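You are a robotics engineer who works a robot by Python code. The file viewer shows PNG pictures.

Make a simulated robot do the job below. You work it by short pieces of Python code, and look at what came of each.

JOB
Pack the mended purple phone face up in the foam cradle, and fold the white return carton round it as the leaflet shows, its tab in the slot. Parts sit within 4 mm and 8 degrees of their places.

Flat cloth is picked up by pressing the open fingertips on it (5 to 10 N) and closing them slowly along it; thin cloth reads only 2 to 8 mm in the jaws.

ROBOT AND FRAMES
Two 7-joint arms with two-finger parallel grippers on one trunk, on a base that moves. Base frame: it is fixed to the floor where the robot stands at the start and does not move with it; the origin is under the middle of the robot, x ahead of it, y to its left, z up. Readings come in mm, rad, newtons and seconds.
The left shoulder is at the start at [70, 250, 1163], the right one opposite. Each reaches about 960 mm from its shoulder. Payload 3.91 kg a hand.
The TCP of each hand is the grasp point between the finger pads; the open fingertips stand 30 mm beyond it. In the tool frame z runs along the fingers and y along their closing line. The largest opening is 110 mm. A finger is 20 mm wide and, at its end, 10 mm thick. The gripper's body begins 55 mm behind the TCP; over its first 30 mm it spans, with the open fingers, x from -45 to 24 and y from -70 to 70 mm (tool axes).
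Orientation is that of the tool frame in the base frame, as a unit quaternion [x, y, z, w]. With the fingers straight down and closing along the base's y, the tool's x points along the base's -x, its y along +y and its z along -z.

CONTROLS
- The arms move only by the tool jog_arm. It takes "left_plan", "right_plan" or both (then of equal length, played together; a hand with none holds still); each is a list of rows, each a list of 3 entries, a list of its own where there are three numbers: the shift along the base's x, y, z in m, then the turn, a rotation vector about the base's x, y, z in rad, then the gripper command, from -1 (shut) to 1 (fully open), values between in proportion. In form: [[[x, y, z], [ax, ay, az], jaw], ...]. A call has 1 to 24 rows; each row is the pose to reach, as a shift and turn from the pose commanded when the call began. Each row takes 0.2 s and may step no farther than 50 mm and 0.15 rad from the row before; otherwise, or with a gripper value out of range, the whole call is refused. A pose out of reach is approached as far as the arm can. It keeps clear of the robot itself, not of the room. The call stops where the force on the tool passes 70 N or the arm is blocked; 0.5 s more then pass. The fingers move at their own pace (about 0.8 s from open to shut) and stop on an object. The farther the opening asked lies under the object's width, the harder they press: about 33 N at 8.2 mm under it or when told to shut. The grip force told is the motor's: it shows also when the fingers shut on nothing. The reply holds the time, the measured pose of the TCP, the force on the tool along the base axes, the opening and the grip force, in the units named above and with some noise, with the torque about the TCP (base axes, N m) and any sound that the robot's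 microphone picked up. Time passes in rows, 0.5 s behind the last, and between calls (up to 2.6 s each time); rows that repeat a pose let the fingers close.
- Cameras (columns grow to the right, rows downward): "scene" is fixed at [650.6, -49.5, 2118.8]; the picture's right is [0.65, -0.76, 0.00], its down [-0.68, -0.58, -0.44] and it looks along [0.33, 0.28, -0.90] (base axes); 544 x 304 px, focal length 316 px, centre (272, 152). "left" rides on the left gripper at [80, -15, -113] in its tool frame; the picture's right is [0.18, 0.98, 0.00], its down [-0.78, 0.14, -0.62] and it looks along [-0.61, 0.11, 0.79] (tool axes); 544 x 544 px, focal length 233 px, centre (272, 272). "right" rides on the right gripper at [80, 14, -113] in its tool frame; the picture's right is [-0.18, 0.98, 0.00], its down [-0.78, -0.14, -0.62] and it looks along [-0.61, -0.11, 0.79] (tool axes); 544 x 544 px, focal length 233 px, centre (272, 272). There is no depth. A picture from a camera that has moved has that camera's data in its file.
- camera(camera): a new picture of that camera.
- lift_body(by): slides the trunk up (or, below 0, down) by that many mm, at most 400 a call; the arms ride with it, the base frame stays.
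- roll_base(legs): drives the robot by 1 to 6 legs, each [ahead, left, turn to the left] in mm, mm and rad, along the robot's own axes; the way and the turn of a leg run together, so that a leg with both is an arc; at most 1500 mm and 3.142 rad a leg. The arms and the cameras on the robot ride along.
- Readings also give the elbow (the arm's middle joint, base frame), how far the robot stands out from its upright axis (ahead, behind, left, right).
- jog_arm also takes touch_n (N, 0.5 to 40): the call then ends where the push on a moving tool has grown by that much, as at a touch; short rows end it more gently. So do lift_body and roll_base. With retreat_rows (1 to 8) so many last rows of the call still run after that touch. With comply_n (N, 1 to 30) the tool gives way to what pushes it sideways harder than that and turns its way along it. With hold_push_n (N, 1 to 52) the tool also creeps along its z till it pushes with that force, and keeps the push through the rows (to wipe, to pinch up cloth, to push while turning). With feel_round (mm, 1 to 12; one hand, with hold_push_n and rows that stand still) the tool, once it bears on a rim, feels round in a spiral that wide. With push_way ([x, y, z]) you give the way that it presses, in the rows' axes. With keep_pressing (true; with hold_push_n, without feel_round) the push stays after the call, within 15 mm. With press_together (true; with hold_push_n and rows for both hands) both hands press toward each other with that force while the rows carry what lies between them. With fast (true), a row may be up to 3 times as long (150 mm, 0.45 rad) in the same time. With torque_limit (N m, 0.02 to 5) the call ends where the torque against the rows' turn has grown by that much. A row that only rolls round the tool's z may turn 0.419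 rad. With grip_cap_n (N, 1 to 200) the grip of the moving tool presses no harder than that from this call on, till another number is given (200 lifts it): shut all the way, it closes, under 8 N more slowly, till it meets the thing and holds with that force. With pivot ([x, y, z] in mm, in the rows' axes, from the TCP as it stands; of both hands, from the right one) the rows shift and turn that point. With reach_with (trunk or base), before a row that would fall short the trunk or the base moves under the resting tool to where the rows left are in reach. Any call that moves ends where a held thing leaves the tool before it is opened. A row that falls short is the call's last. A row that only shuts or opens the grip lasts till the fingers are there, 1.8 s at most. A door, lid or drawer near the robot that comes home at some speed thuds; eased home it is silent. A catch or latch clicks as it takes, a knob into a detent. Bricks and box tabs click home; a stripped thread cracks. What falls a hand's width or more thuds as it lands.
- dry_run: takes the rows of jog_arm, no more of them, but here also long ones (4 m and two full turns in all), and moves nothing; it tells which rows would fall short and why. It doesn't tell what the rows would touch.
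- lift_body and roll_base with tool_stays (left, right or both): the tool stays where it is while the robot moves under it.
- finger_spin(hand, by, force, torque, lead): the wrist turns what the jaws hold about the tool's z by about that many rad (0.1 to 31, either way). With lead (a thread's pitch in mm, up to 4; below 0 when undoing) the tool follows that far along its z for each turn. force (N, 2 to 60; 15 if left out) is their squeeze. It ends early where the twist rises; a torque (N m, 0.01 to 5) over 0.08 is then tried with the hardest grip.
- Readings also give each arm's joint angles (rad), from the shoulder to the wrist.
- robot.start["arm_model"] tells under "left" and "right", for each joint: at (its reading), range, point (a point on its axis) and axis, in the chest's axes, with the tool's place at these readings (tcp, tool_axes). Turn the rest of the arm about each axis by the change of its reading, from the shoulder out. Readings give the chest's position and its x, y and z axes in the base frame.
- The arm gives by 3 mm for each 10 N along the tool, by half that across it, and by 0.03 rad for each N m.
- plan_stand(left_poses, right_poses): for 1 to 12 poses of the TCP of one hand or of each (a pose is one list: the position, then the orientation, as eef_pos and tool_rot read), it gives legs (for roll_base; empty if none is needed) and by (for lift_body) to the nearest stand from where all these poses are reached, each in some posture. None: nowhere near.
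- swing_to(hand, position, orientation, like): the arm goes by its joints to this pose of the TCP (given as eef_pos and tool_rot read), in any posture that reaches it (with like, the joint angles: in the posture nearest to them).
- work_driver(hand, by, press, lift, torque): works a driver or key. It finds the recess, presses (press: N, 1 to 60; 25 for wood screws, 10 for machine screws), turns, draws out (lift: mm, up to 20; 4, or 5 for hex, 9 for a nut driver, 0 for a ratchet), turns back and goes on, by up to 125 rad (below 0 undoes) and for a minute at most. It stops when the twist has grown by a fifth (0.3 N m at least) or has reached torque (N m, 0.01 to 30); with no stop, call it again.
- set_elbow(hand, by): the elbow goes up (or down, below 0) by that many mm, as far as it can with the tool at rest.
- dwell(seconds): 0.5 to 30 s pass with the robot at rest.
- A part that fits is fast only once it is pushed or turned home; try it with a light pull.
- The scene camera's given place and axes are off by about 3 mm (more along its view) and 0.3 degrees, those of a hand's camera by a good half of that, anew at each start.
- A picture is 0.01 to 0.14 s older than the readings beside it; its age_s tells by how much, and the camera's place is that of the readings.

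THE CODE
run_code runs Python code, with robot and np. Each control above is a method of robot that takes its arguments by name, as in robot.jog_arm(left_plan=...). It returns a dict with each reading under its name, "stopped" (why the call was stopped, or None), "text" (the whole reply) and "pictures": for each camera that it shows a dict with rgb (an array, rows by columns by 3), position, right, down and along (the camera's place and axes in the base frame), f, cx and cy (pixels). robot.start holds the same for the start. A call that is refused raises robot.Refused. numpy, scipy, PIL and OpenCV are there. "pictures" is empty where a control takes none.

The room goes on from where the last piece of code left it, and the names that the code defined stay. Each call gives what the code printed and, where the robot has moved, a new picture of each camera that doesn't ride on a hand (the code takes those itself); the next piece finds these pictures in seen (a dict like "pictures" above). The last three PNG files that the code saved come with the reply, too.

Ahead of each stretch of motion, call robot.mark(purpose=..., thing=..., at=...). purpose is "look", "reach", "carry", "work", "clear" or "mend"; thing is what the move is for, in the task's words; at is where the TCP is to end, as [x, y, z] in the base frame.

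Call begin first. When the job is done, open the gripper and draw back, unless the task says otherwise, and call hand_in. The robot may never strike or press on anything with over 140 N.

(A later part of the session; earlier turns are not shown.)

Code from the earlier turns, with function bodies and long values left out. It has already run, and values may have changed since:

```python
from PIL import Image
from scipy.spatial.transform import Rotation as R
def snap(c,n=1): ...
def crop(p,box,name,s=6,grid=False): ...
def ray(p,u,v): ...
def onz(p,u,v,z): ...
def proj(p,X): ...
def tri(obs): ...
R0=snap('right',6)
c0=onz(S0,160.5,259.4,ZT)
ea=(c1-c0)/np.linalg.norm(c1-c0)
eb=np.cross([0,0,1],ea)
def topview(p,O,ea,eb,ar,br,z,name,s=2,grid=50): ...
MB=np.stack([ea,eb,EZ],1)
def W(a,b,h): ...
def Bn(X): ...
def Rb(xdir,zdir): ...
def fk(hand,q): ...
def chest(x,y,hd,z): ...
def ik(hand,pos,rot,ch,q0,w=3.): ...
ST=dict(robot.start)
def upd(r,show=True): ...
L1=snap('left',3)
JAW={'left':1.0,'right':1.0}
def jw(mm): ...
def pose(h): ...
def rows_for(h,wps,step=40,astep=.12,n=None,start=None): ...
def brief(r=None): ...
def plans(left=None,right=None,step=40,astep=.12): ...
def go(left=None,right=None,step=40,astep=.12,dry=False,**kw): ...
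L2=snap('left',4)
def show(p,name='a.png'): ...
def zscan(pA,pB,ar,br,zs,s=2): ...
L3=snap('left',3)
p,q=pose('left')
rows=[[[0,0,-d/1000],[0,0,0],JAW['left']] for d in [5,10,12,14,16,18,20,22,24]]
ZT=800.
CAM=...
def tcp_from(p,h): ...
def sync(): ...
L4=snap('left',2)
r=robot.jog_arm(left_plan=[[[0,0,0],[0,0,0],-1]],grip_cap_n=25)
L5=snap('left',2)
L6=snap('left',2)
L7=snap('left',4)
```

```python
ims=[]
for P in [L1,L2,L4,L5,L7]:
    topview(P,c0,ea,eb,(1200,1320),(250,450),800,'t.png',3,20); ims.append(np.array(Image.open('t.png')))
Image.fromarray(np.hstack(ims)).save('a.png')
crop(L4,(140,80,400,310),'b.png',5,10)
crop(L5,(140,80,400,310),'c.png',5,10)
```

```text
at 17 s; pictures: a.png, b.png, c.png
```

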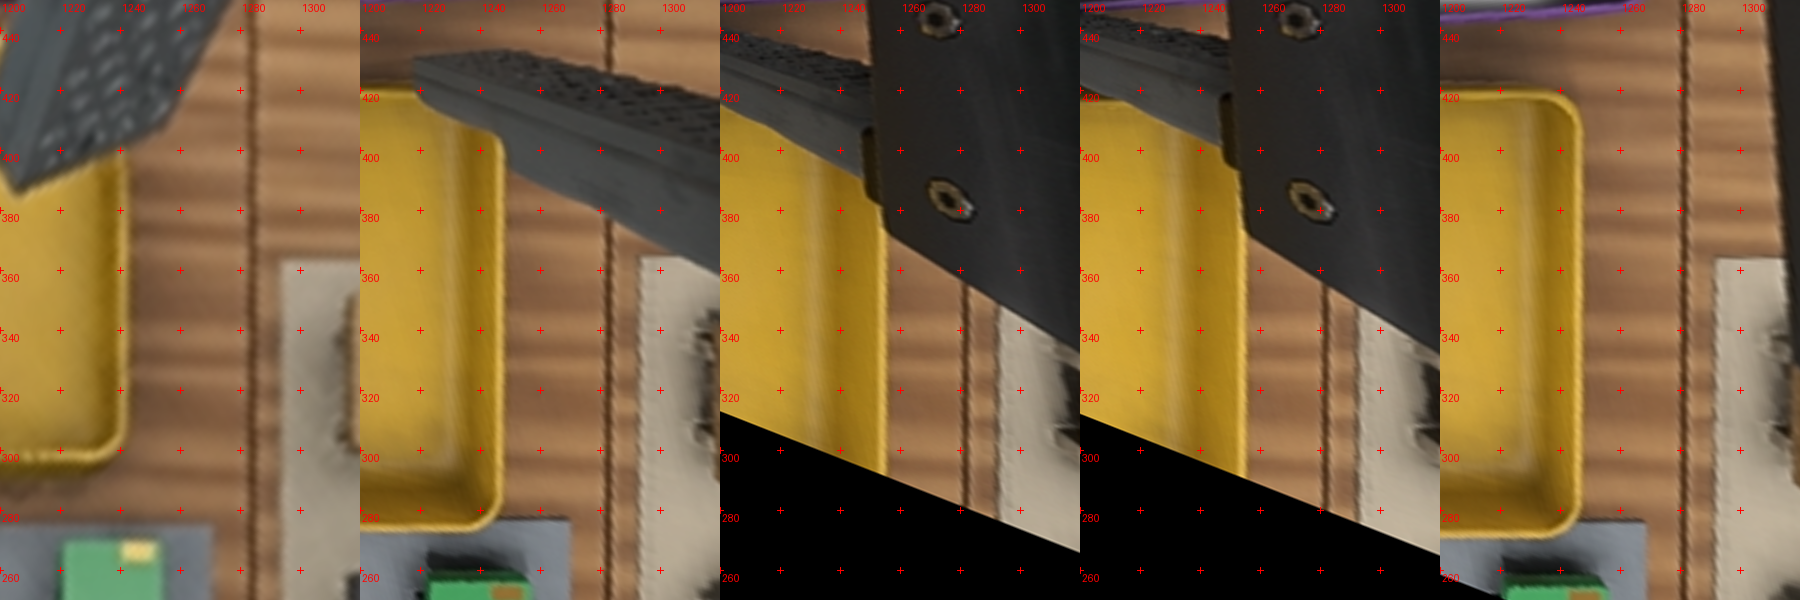

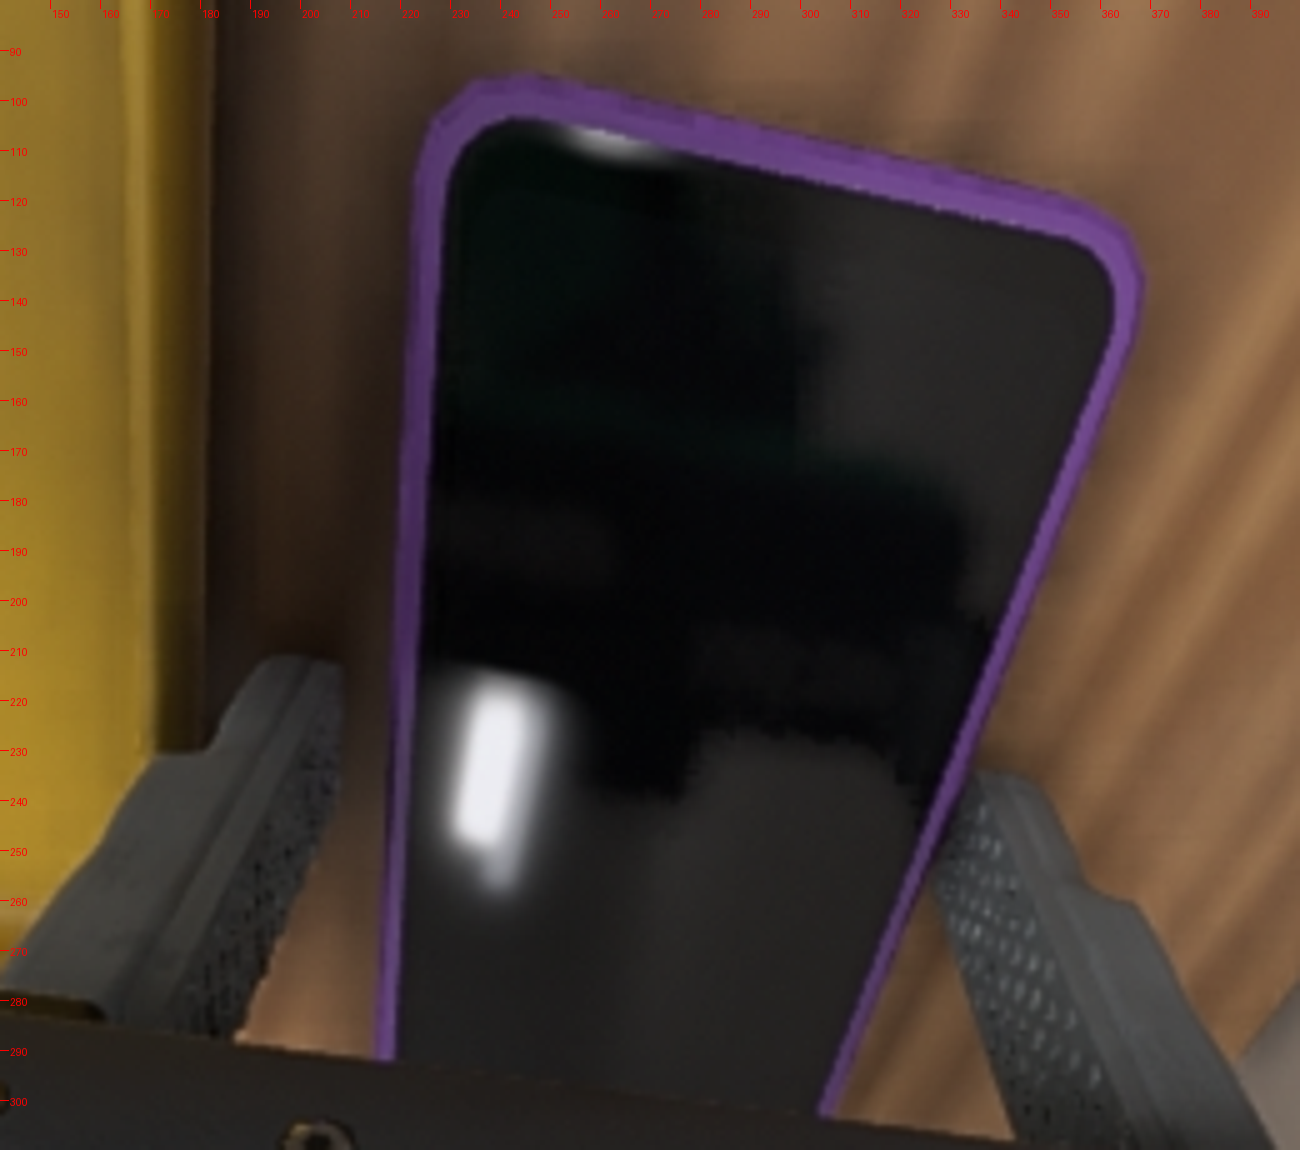

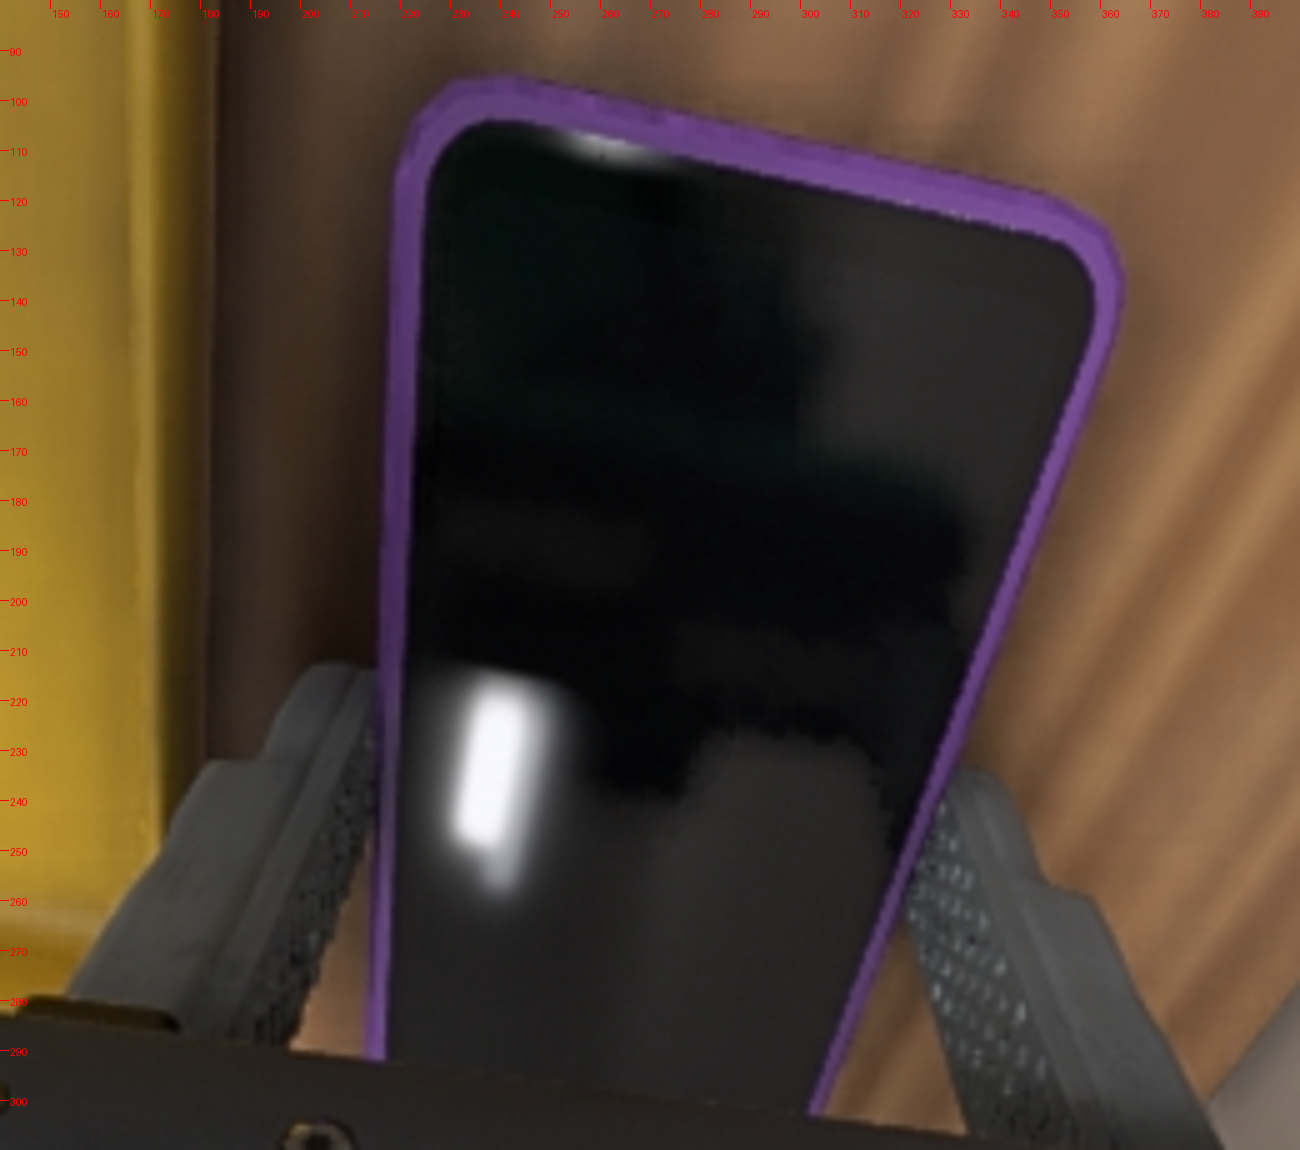

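```python
sync()
robot.mark(purpose='mend',thing='purple phone',at=[float(v) for v in W(1185.7,481.7,30.3)])
JAW['left']=jw(84)
Qp=Rb([-1,-.068,0],[0,0,-1])
go(left=[(W(1185.7,482,48),Qp,jw(84))],step=9,grip_cap_n=200)
L8=snap('left',2); print(Bn(tcp_from(L8,'left')[0]))
topview(L8,c0,ea,eb,(1080,1280),(400,560),809.5,'b.png',6,10)
```

```text
t 18.0 stopped: None
left B [1184.33  484.27   48.2 ] x [-0.997, -0.071, -0.0] z [0.001, -0.002, -1.0] F [-0.17  0.58 -0.5 ] w 84.4 gf 0.0 q [ 1.02  1.1  -0.96  0.91  1.31 -1.51 -0.62]
right B [1382.23 -184.12  315.8 ] x [-0.91, -0.415, 0.002] z [-0.002, -0.001, -1.0] F [ 0.94 -0.1   0.2 ] w 109.9 gf 0.0 q [ 1.63  0.25 -1.26  1.75 -1.45  1.88 -1.61]
left joints allow a turn about the tool's z of : [2.269, -3.665]
[1187.01  481.88   47.99]
at 18 s; pictures: scene, b.png
```

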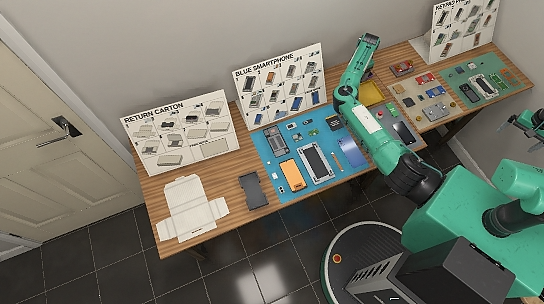

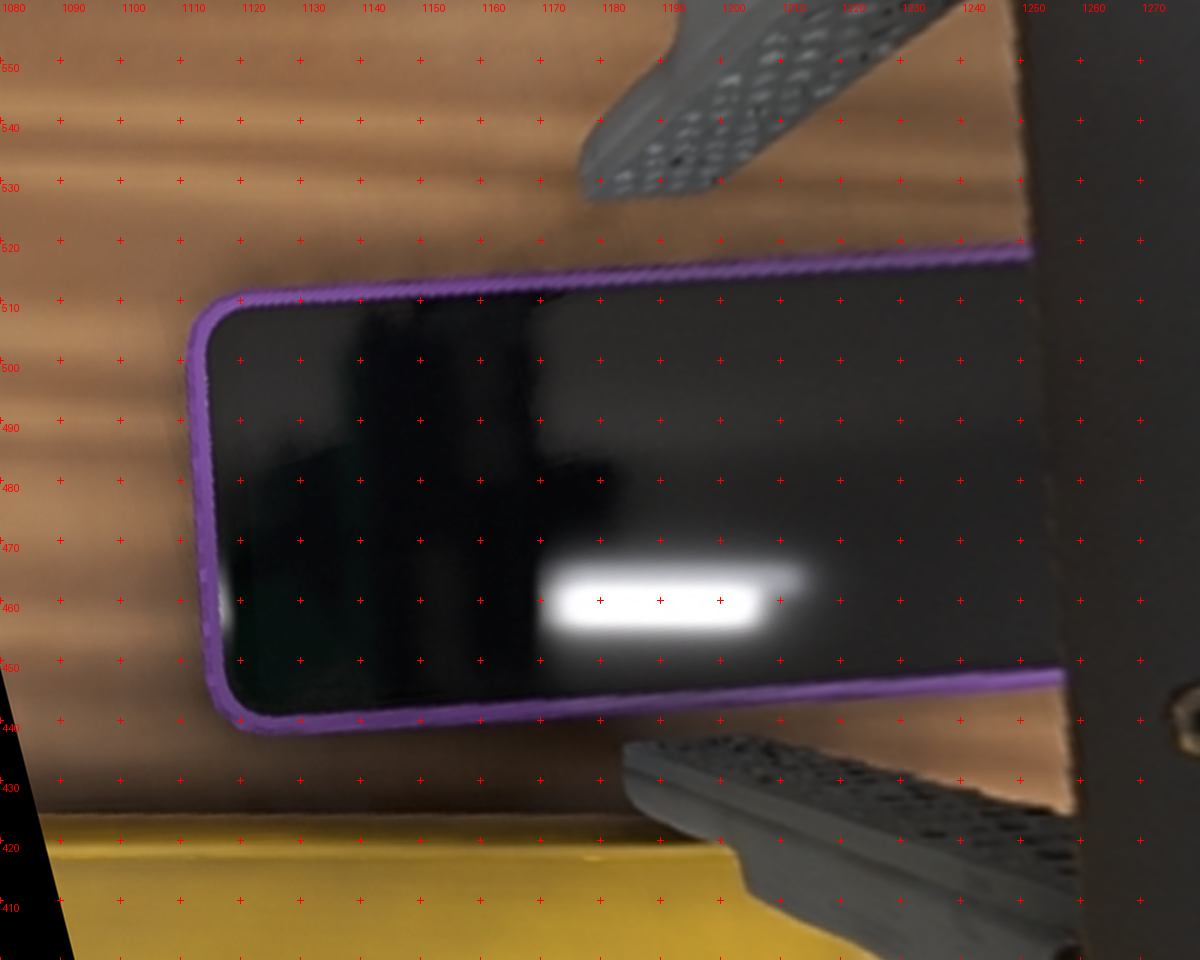

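```python
sync(); print(Bn(pose('left')[0]))
p,q=pose('left'); d=W(1186.3,481.5,0)-p
rows=[[[d[0]/1000,d[1]/1000,(800+h-p[2])/1000],[0,0,0],JAW['left']] for h in [43,38,34,32,31,30.3,29.6,29,28.3,27.6,27,26]]
r=robot.jog_arm(left_plan=rows,touch_n=2.5); upd(r,False); brief(r)
L9=snap('left',2); print(Bn(tcp_from(L9,'left')[0]))
crop(L9,(140,80,400,310),'b.png',5,10)
```

```text
[1187.01  481.88   47.99]
t 20.7 stopped: stopped in row 11 (left hand): the force on the tool changed by as much as was asked; the commanded pose now lies on the row's line, as far along as the tool got
left B [1185.52  481.84   30.5 ] x [-0.997, -0.071, 0.0] z [0.0, 0.0, -1.0] F [-0.08  1.07  0.2 ] w 84.4 gf 0.1 q [ 1.    1.08 -0.96  0.89  1.31 -1.48 -0.62]
right B [1381.96 -184.25  315.8 ] x [-0.91, -0.415, 0.002] z [-0.002, -0.001, -1.0] F [-0.45  0.   -0.2 ] w 109.9 gf 0.2 q [ 1.63  0.24 -1.26  1.75 -1.45  1.88 -1.61]
left joints allow a turn about the tool's z of : [2.269, -3.665]
stopped in row 11 (left hand) : the force on the tool changed by as much as was asked; the commanded pose now lies on the row's line, as far along as the tool got
[1186.58  481.03   30.21]
at 21 s; pictures: scene, b.png
```

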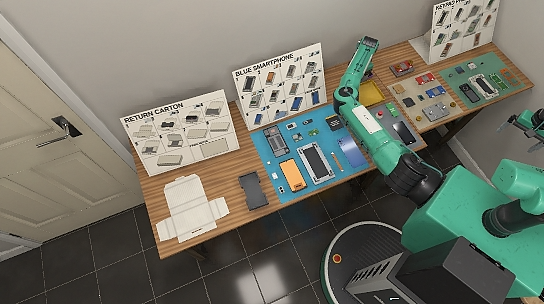

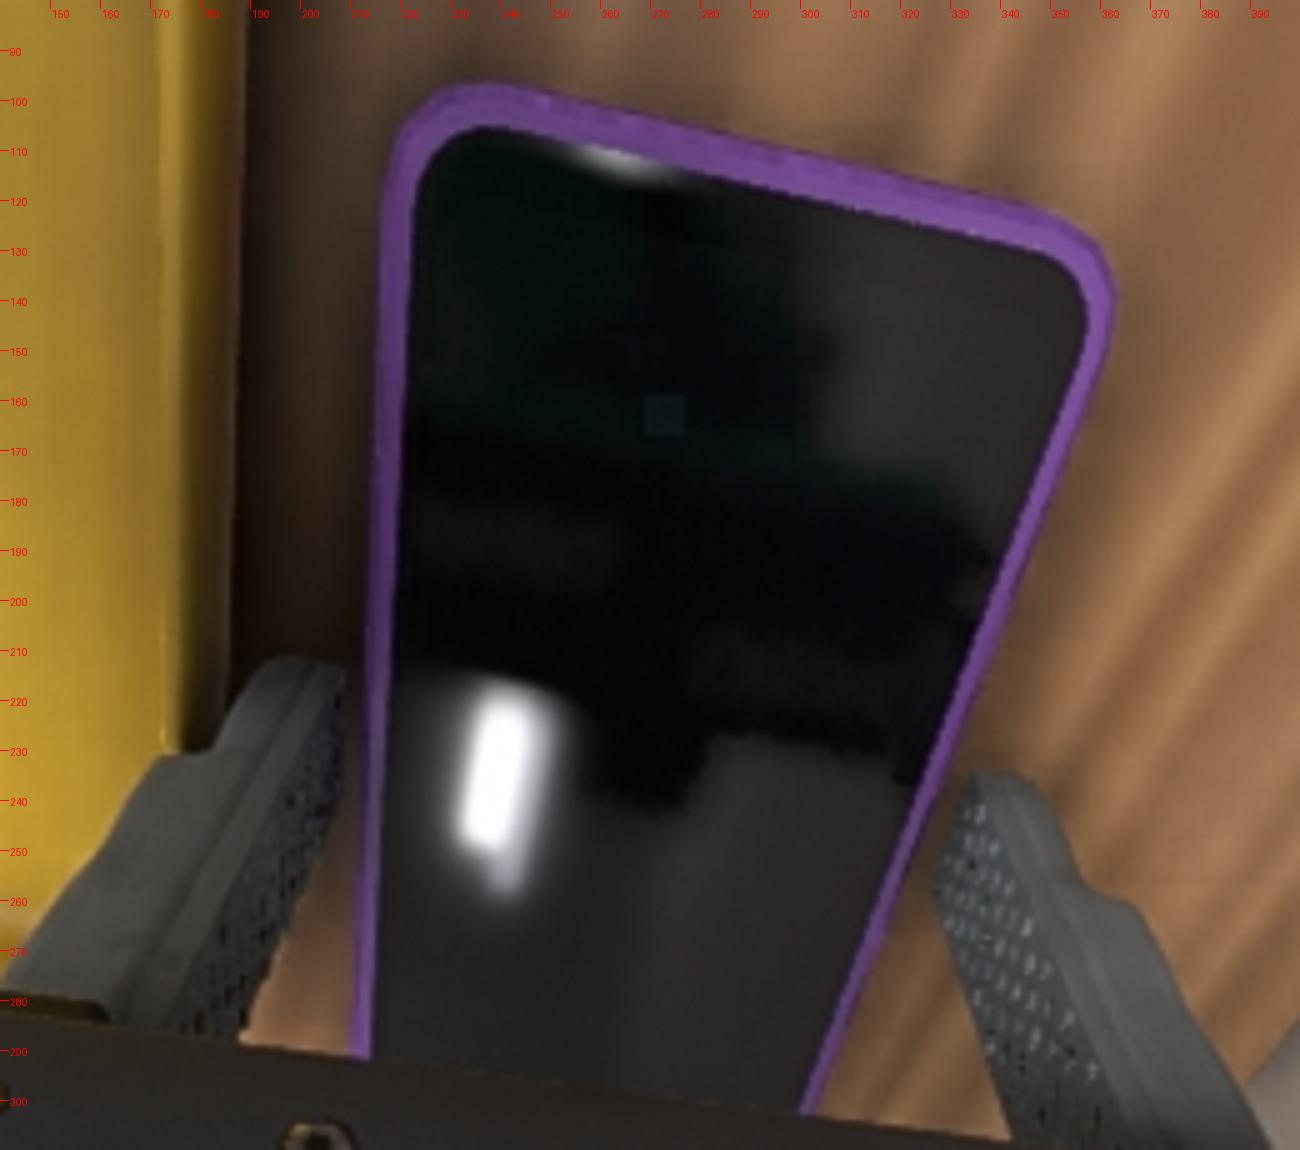

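```python
r=robot.jog_arm(left_plan=[[[0,0,-.0003],[0,0,0],-1]]*3); upd(r,False); JAW['left']=-1; brief(r)
L10=snap('left',2); print(Bn(tcp_from(L10,'left')[0]))
robot.mark(purpose='carry',thing='purple phone',at=[float(v) for v in W(1186,481,40)])
r=robot.jog_arm(left_plan=[[[0,0,z/1000],[0,0,0],-1] for z in [1,3,6,9,10]]); upd(r,False); brief(r); print(ST['left_torque'])
L11=snap('left',2); print(Bn(tcp_from(L11,'left')[0]))
crop(L10,(140,60,400,310),'b.png',4,10)
crop(L11,(140,60,400,310),'c.png',4,10)
```

```text
t 21.6 stopped: None
left B [1185.07  481.4    30.6 ] x [-0.998, -0.069, -0.0] z [0.001, -0.002, -1.0] F [-1.57 -0.43  1.6 ] w 73.5 gf 33.1 q [ 0.99  1.09 -0.95  0.9   1.31 -1.48 -0.62]
right B [1382.05 -184.43  315.9 ] x [-0.91, -0.415, 0.002] z [-0.002, -0.001, -1.0] F [-0.76  0.19 -0.2 ] w 109.9 gf 0.0 q [ 1.63  0.24 -1.26  1.75 -1.45  1.88 -1.61]
left_mean force : [0.07, 0.27, 1.6]
right_mean force : [0.15, -0.32, 0.06]
left joints allow a turn about the tool's z of : [2.269, -3.665]
[1185.67  479.85   30.04]
t 22.9 stopped: None
left B [1184.05  482.35   40.1 ] x [-0.998, -0.069, 0.0] z [0.0, 0.0, -1.0] F [-0.31  0.18 -1.8 ] w 73.5 gf 32.7 q [ 1.    1.09 -0.95  0.91  1.31 -1.49 -0.62]
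right B [1382.23 -184.12  315.9 ] x [-0.91, -0.415, 0.002] z [-0.002, -0.001, -1.0] F [ 0.27 -0.09  0.5 ] w 109.9 gf 0.1 q [ 1.63  0.25 -1.26  1.75 -1.45  1.88 -1.61]
left joints allow a turn about the tool's z of : [2.269, -3.665]
[-0.04, -0.01, -0.01]
[1185.06  481.68   41.25]
at 23 s; pictures: scene, b.png, c.png
```

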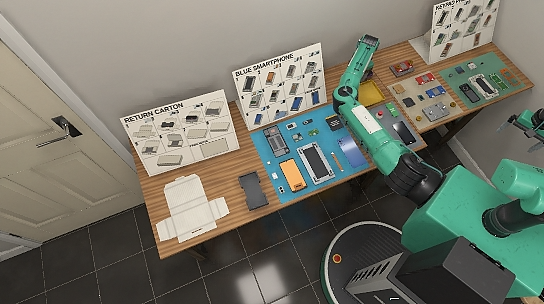

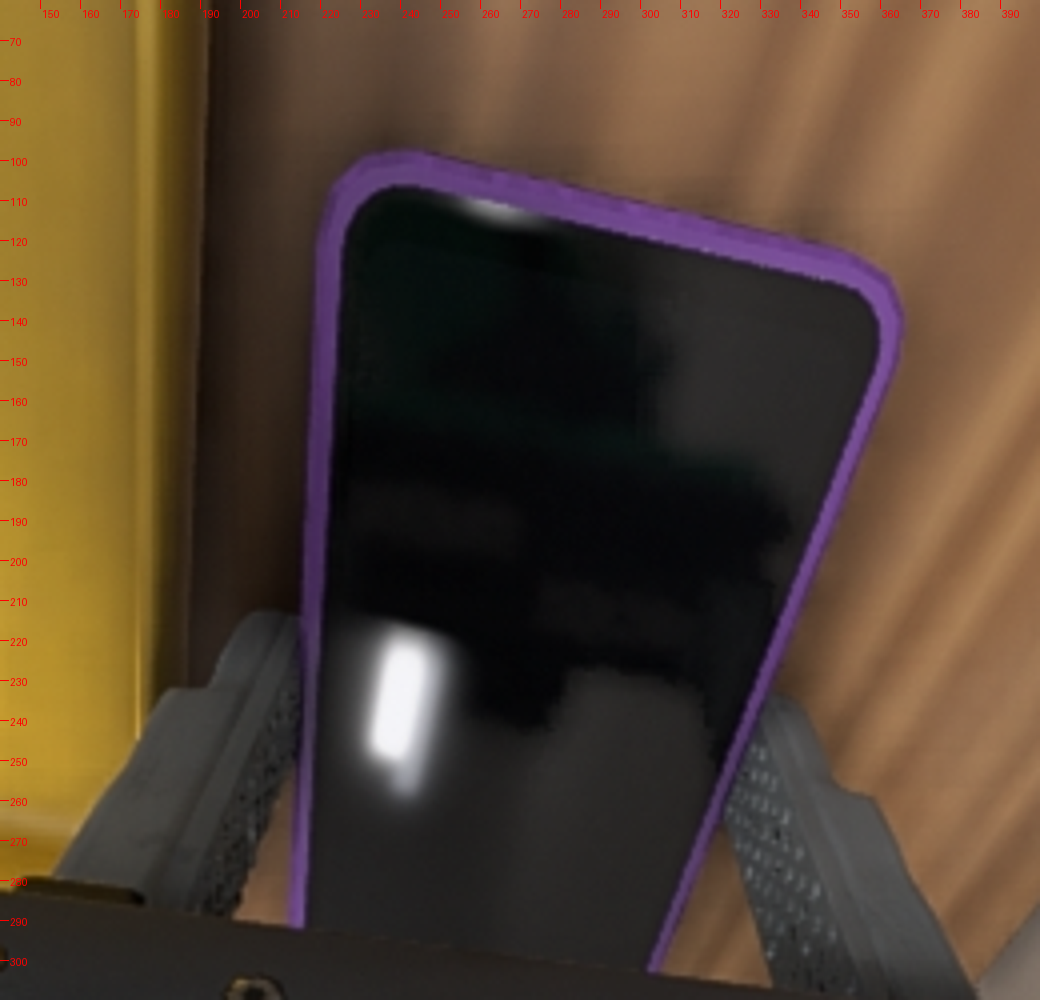

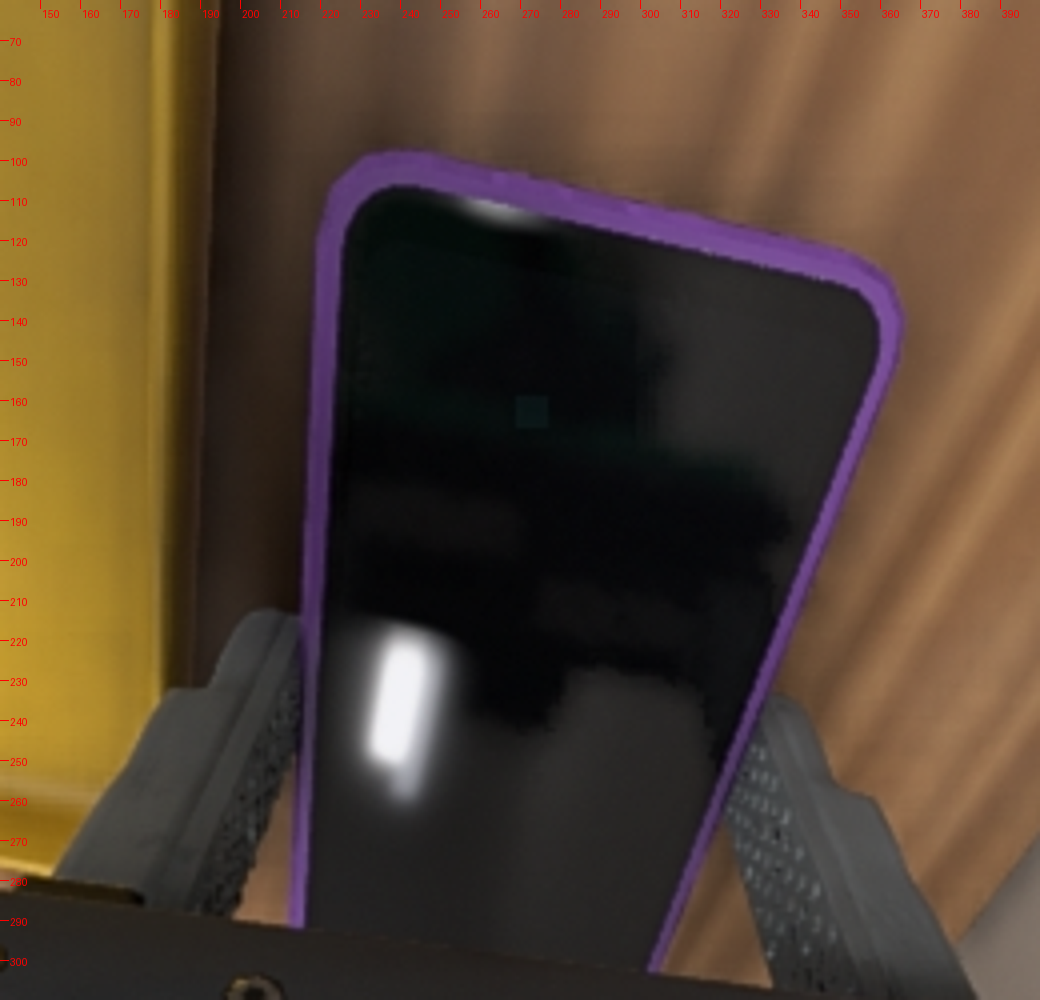

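```python
print(Bn(onz(R0,100,200,0)),Bn(onz(R0,107,238,0)),Bn(onz(R0,77,178,0)),Bn(onz(R0,96,255,0)))
L12=snap('left',2)
crop(L12,(140,60,400,310),'c.png',4,10)
show(snap('right',1),'a.png')
sync()
rx,ry,hd=ST['robot x, y, heading']; RB=Bn([rx,ry,800]); print(RB)
HD=np.arctan2(eb[1],eb[0]); print(HD)
def relto(P,Q,final,now):
    """pose P,Q wanted when robot stands at final -> pose to take now"""
    dR=R.from_rotvec([0,0,now[2]-final[2]])
    return dR.apply(np.array(P)-[final[0],final[1],0])+[now[0],now[1],0], dR*Q
F=W(220,-400,0); FIN=(F[0],F[1],HD); MID=(F[0],F[1],hd+np.radians(36))
Pl,Ql=relto(W(60,250,130),Rb([-1,-.35,0],[0,0,-1]),MID,(rx,ry,hd))
Pr,Qr=relto(W(445,60,280),Rb([0,-1,0],[0,0,-1]),FIN,(rx,ry,hd))
print(Bn(Pl),MB.T@Ql.apply([1,0,0]),Bn(Pr))
go(left=[(W(1185,470,80),None,None),(Pl,Ql,None)],right=[(Pr,Qr,None)],step=25,dry=True)
print(Bn(ik('right',Pr,Qr,chest(rx,ry,hd,1162),np.array(ST['right_joint angles']))[2][3]))
```

```text
[  800.32 -1116.64  -800.  ] [ 1042.94 -1114.39  -800.  ] [  707.79 -1210.83  -800.  ] [ 1195.01 -1199.58  -800.  ]
[ 938.17 -410.1     0.  ]
1.115314397926813
[1190.78  209.8   130.  ] [-0.96  0.29  0.  ] [1450.08 -423.12  280.  ]
13 rows; every row is in reach
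[1470.51 -774.7   354.76]
at 23 s; pictures: scene, c.png, a.png
```

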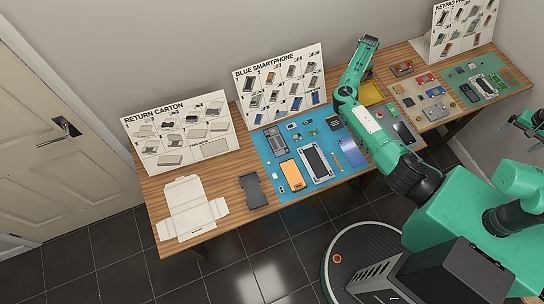

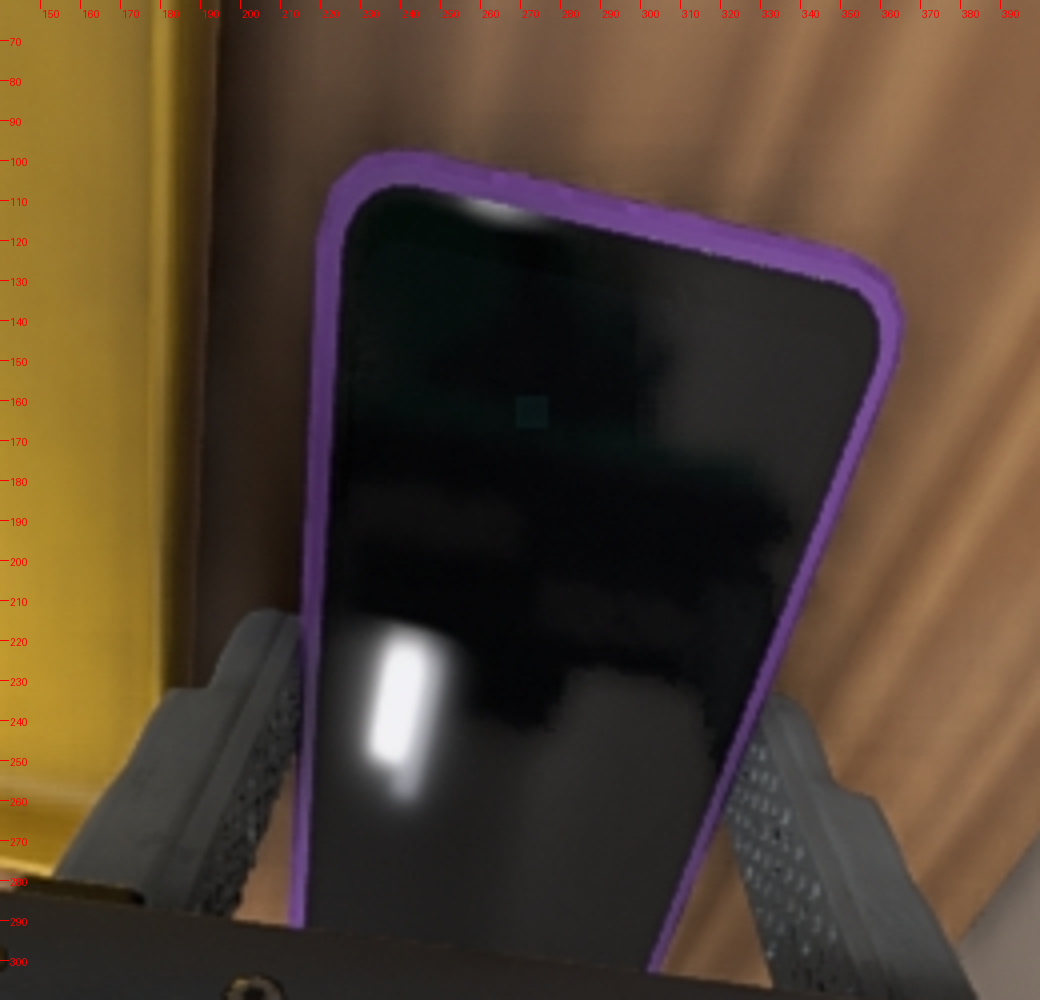

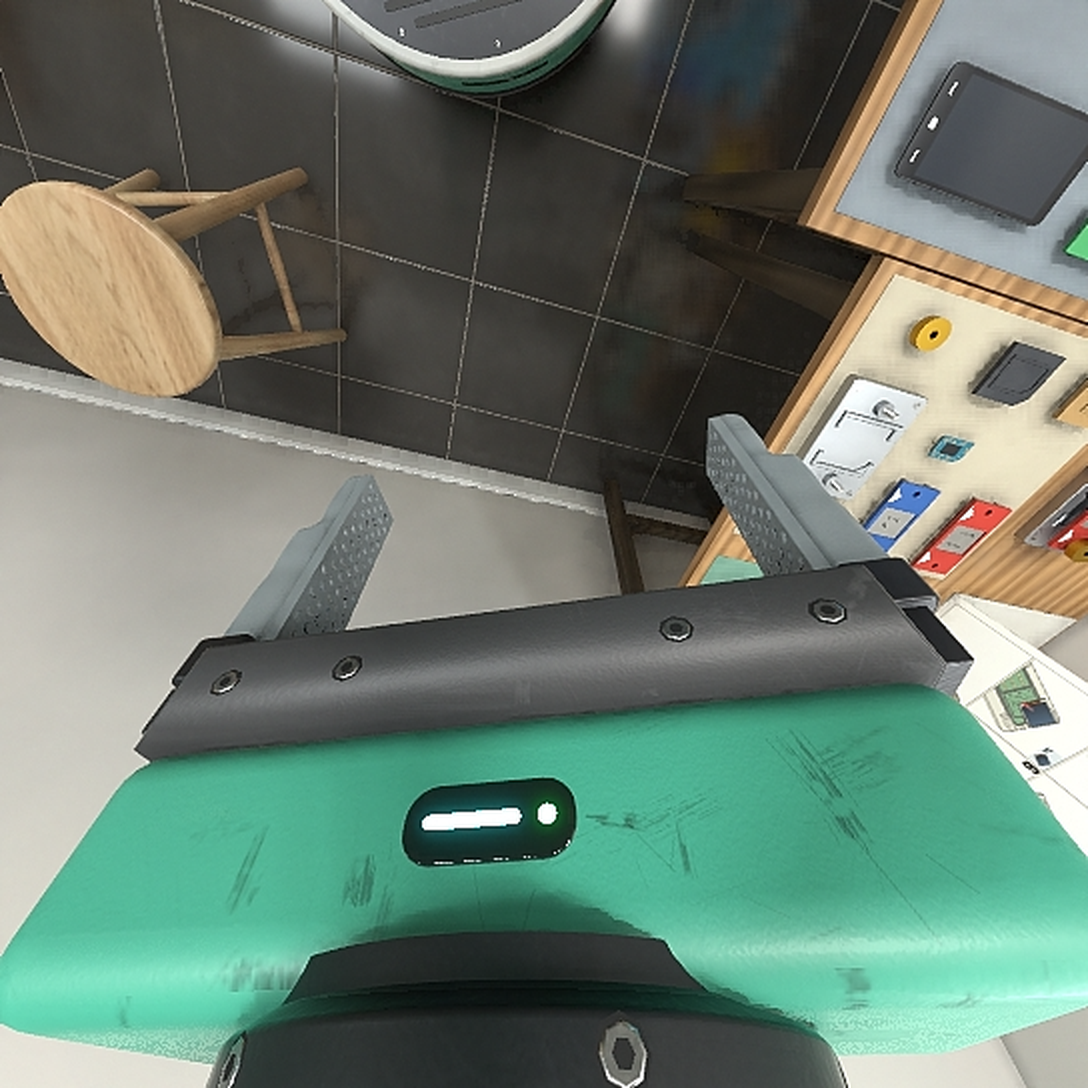

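```python
t=np.radians(35)
Pr,Qr=relto(W(330,290,300),Rb([0,-1,0],[0,np.sin(t),-np.cos(t)]),FIN,(rx,ry,hd))
print(Bn(Pr))
kw=dict(left=[(W(1185,480,48),None,None),(W(1185,470,70),None,None),(W(1186,440,95),None,None),(Pl,Ql,None)],right=[(Pr,Qr,None)],step=25)
go(dry=True,**kw)
robot.mark(purpose='carry',thing='purple phone',at=[float(v) for v in Pl])
go(**kw)
L12=snap('left',2)
crop(L12,(140,60,400,310),'c.png',4,10)
```

```text
[1611.3 -222.8  300. ]
14 rows; every row is in reach
t 26.9 stopped: None
left B [1192.26  211.21  129.2 ] x [-0.957, 0.289, -0.001] z [0.002, 0.002, -1.0] F [-0.3  1.3 -1.1] w 73.5 gf 33.1 q [ 0.91  1.34 -0.93  1.94  1.43 -1.61 -0.18]
right B [1607.92 -226.13  298.  ] x [-0.742, -0.344, -0.576] z [0.522, 0.243, -0.817] F [ 0.22 -0.67  0.5 ] w 109.9 gf 0.2 q [ 1.7   0.55 -1.5   1.72 -2.01  1.45 -1.96]
left joints allow a turn about the tool's z of : [2.793, -3.142]
right joints allow a turn about the tool's z of : [5.585, -1.047]
at 27 s; pictures: scene, c.png
```

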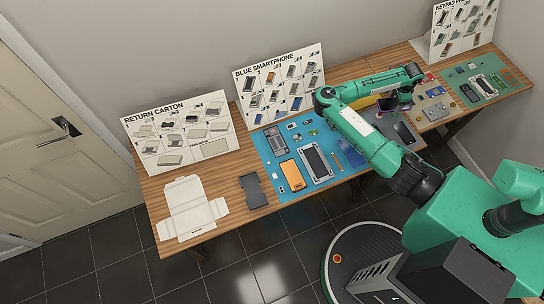

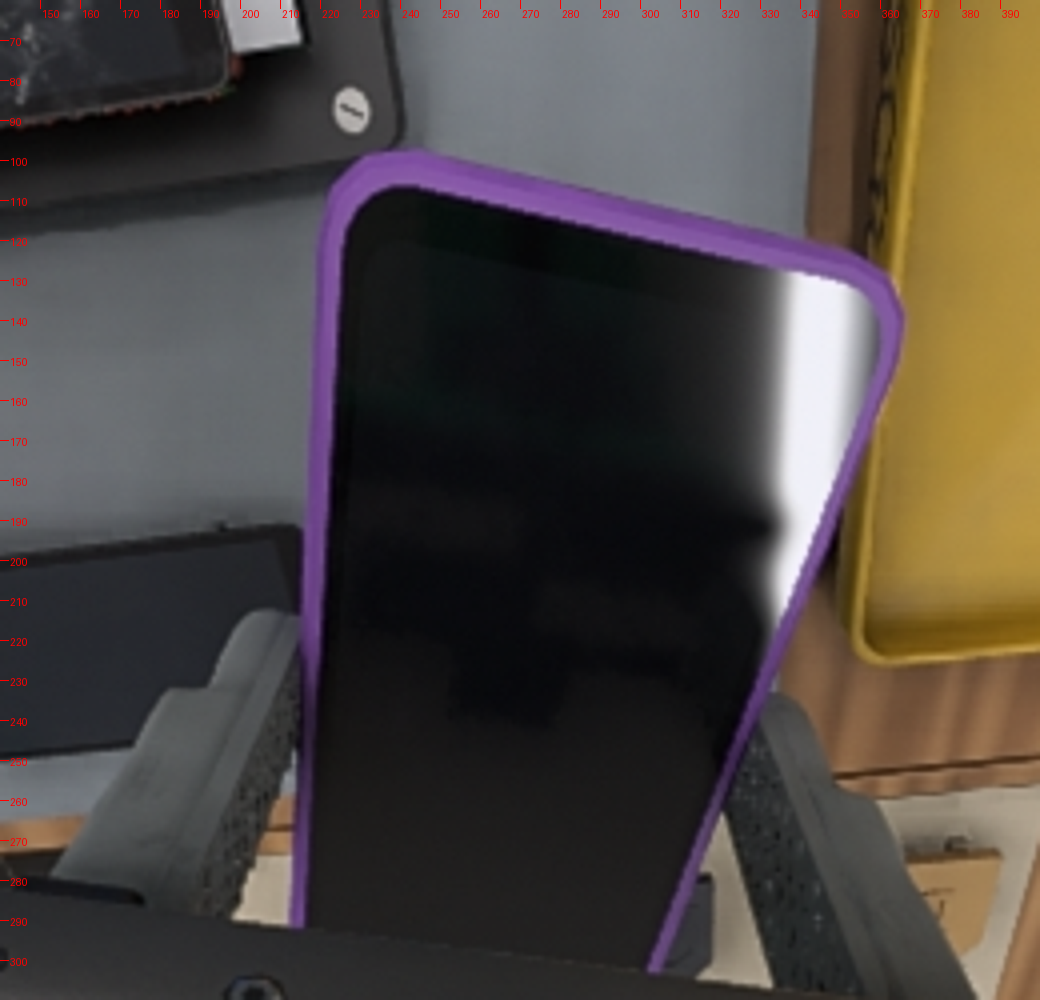

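```python
def leg(now,to):
    th=to[2]-now[2]; d=np.array(to[:2])-now[:2]
    v=R.from_rotvec([0,0,-(now[2]+th/2)]).apply([d[0],d[1],0])/np.sinc(th/2/np.pi)
    return [float(v[0]),float(v[1]),float(th)]
now=np.array(ST['robot x, y, heading']); half=(now+np.array(MID))/2
robot.mark(purpose='carry',thing='purple phone',at=[float(v) for v in W(60,250,130)])
r=robot.roll_base(legs=[leg(now,half)]); upd(r,False); brief(r)
now=np.array(ST['robot x, y, heading']); print(now,half)
if np.linalg.norm(now[:2]-half[:2])<35 and not r['stopped']:
    r=robot.roll_base(legs=[leg(now,MID)]); upd(r,False); brief(r)
    now=np.array(ST['robot x, y, heading']); print(now,MID)
L13=snap('left',3);show(L13,'a.png');R1=snap('right',3);show(R1,'b.png')
```

```text
t 29.4 stopped: None
left B [620.34 254.44 127.  ] x [-1.0, -0.03, -0.002] z [0.001, 0.002, -1.0] F [ 0.05  0.36 -1.7 ] w 73.5 gf 32.8 q [ 0.91  1.34 -0.93  1.94  1.43 -1.61 -0.18]
right B [1153.11  -26.44  293.9 ] x [-0.599, -0.562, -0.571] z [0.416, 0.392, -0.821] F [ 0.27  0.8  -0.1 ] w 109.9 gf 0.0 q [ 1.7   0.55 -1.51  1.72 -2.01  1.44 -1.96]
[ 821.  -232.7    0.3] [ 831.75 -223.91    0.29]
t 32.0 stopped: None
left B [ 62.79 256.48 128.1 ] x [-0.945, -0.327, 0.0] z [-0.001, 0.002, -1.0] F [-0.31 -0.04 -2.1 ] w 73.5 gf 33.2 q [ 0.91  1.34 -0.93  1.94  1.43 -1.61 -0.18]
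right B [656.62 146.27 296.4 ] x [-0.4, -0.715, -0.573] z [0.281, 0.5, -0.819] F [ 0.36 -0.27 -0.1 ] w 109.9 gf 0.0 q [ 1.7   0.55 -1.51  1.72 -2.01  1.44 -1.96]
[518.8 -63.5   0.6] (np.float64(511.49609805260724), np.float64(-61.41018122188592), np.float64(0.6023185307179586))
at 32 s; pictures: scene, a.png, b.png
```

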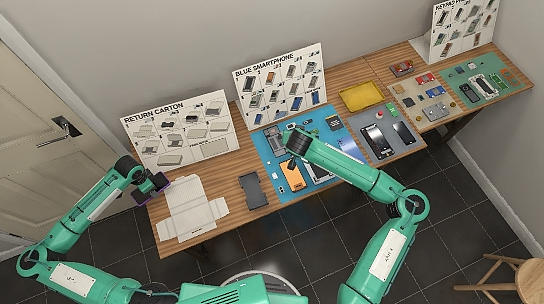

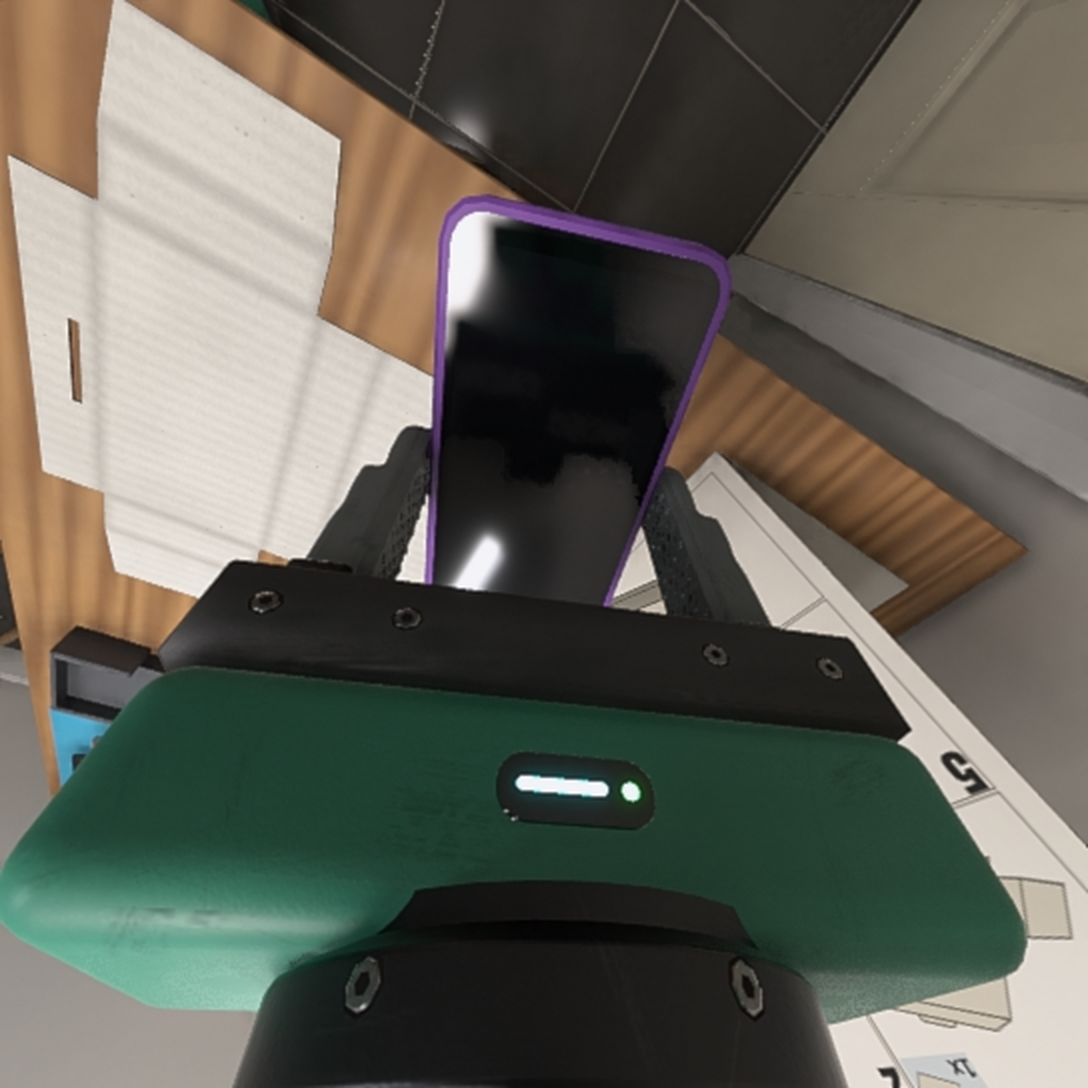

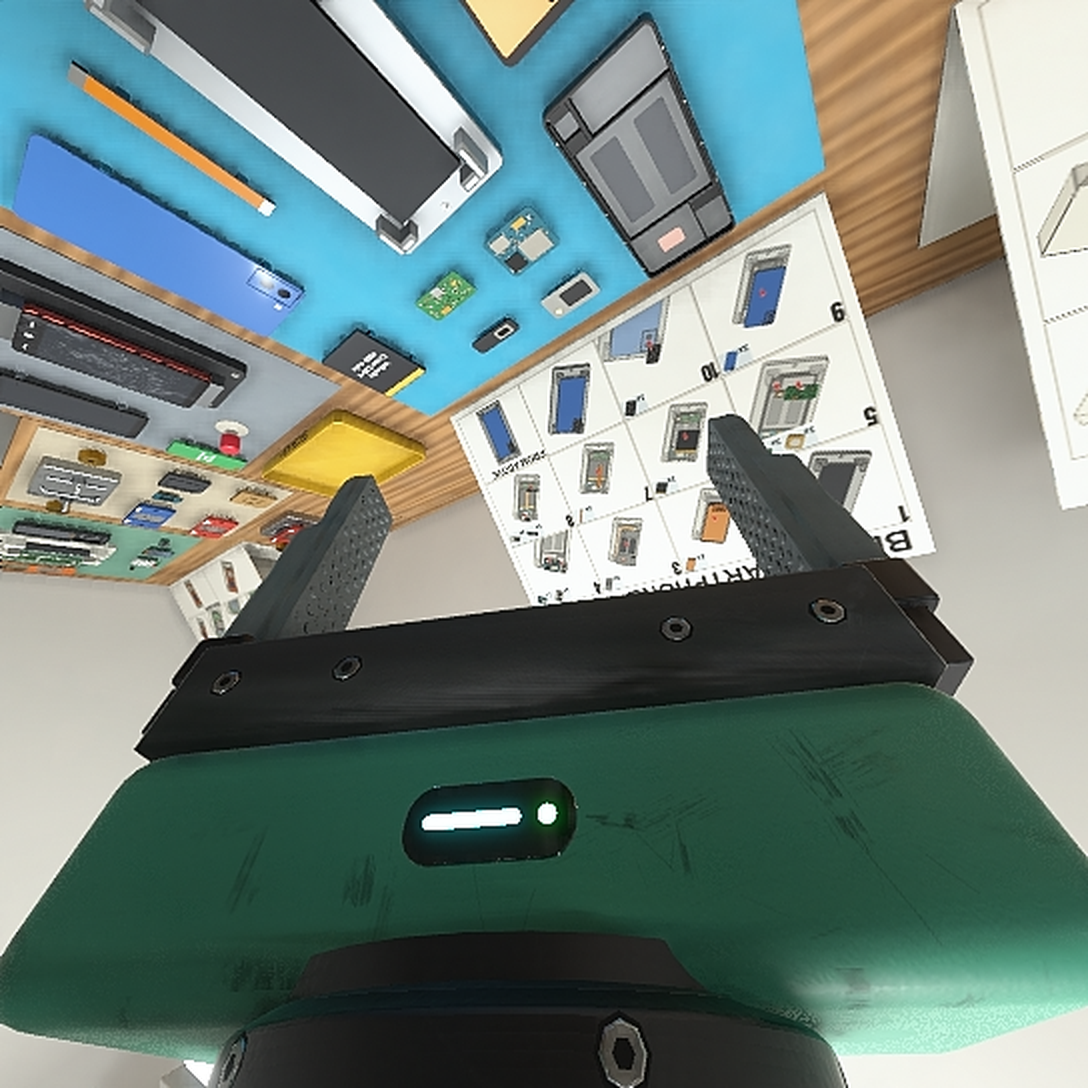

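```python
robot.mark(purpose='reach',thing='foam cradle',at=[float(v) for v in W(445,120,40)])
r=robot.roll_base(legs=[leg(now,FIN)],tool_stays='left'); upd(r,False); brief(r)
now=np.array(ST['robot x, y, heading']); print(now,FIN)
L14=snap('left',4);R2=snap('right',6)
Image.fromarray(R2['rgb'][::-1,::-1]).resize((1632,1632),Image.LANCZOS).crop((0,600,1632,1632)).save('b.png')
topview(L14,c0,ea,eb,(0,340),(0,330),801.5,'a.png',4,20)
```

```text
t 36.9 stopped: None
left B [ 72.19 256.85 127.8 ] x [-0.949, -0.314, 0.0] z [-0.002, 0.006, -1.0] F [-0.44  0.67 -1.7 ] w 73.5 gf 32.8 q [ 1.2   0.49 -1.11  1.5   1.21 -1.81 -0.34]
right B [334.5  286.02 296.9 ] x [-0.01, -0.817, -0.576] z [0.005, 0.576, -0.817] F [ 0.04 -0.54  1.1 ] w 109.9 gf 0.0 q [ 1.7   0.55 -1.5   1.72 -2.01  1.45 -1.96]
[506.1 -66.2   1.1] (np.float64(511.49609805260724), np.float64(-61.41018122188592), np.float64(1.115314397926813))
at 37 s; pictures: scene, b.png, a.png
```

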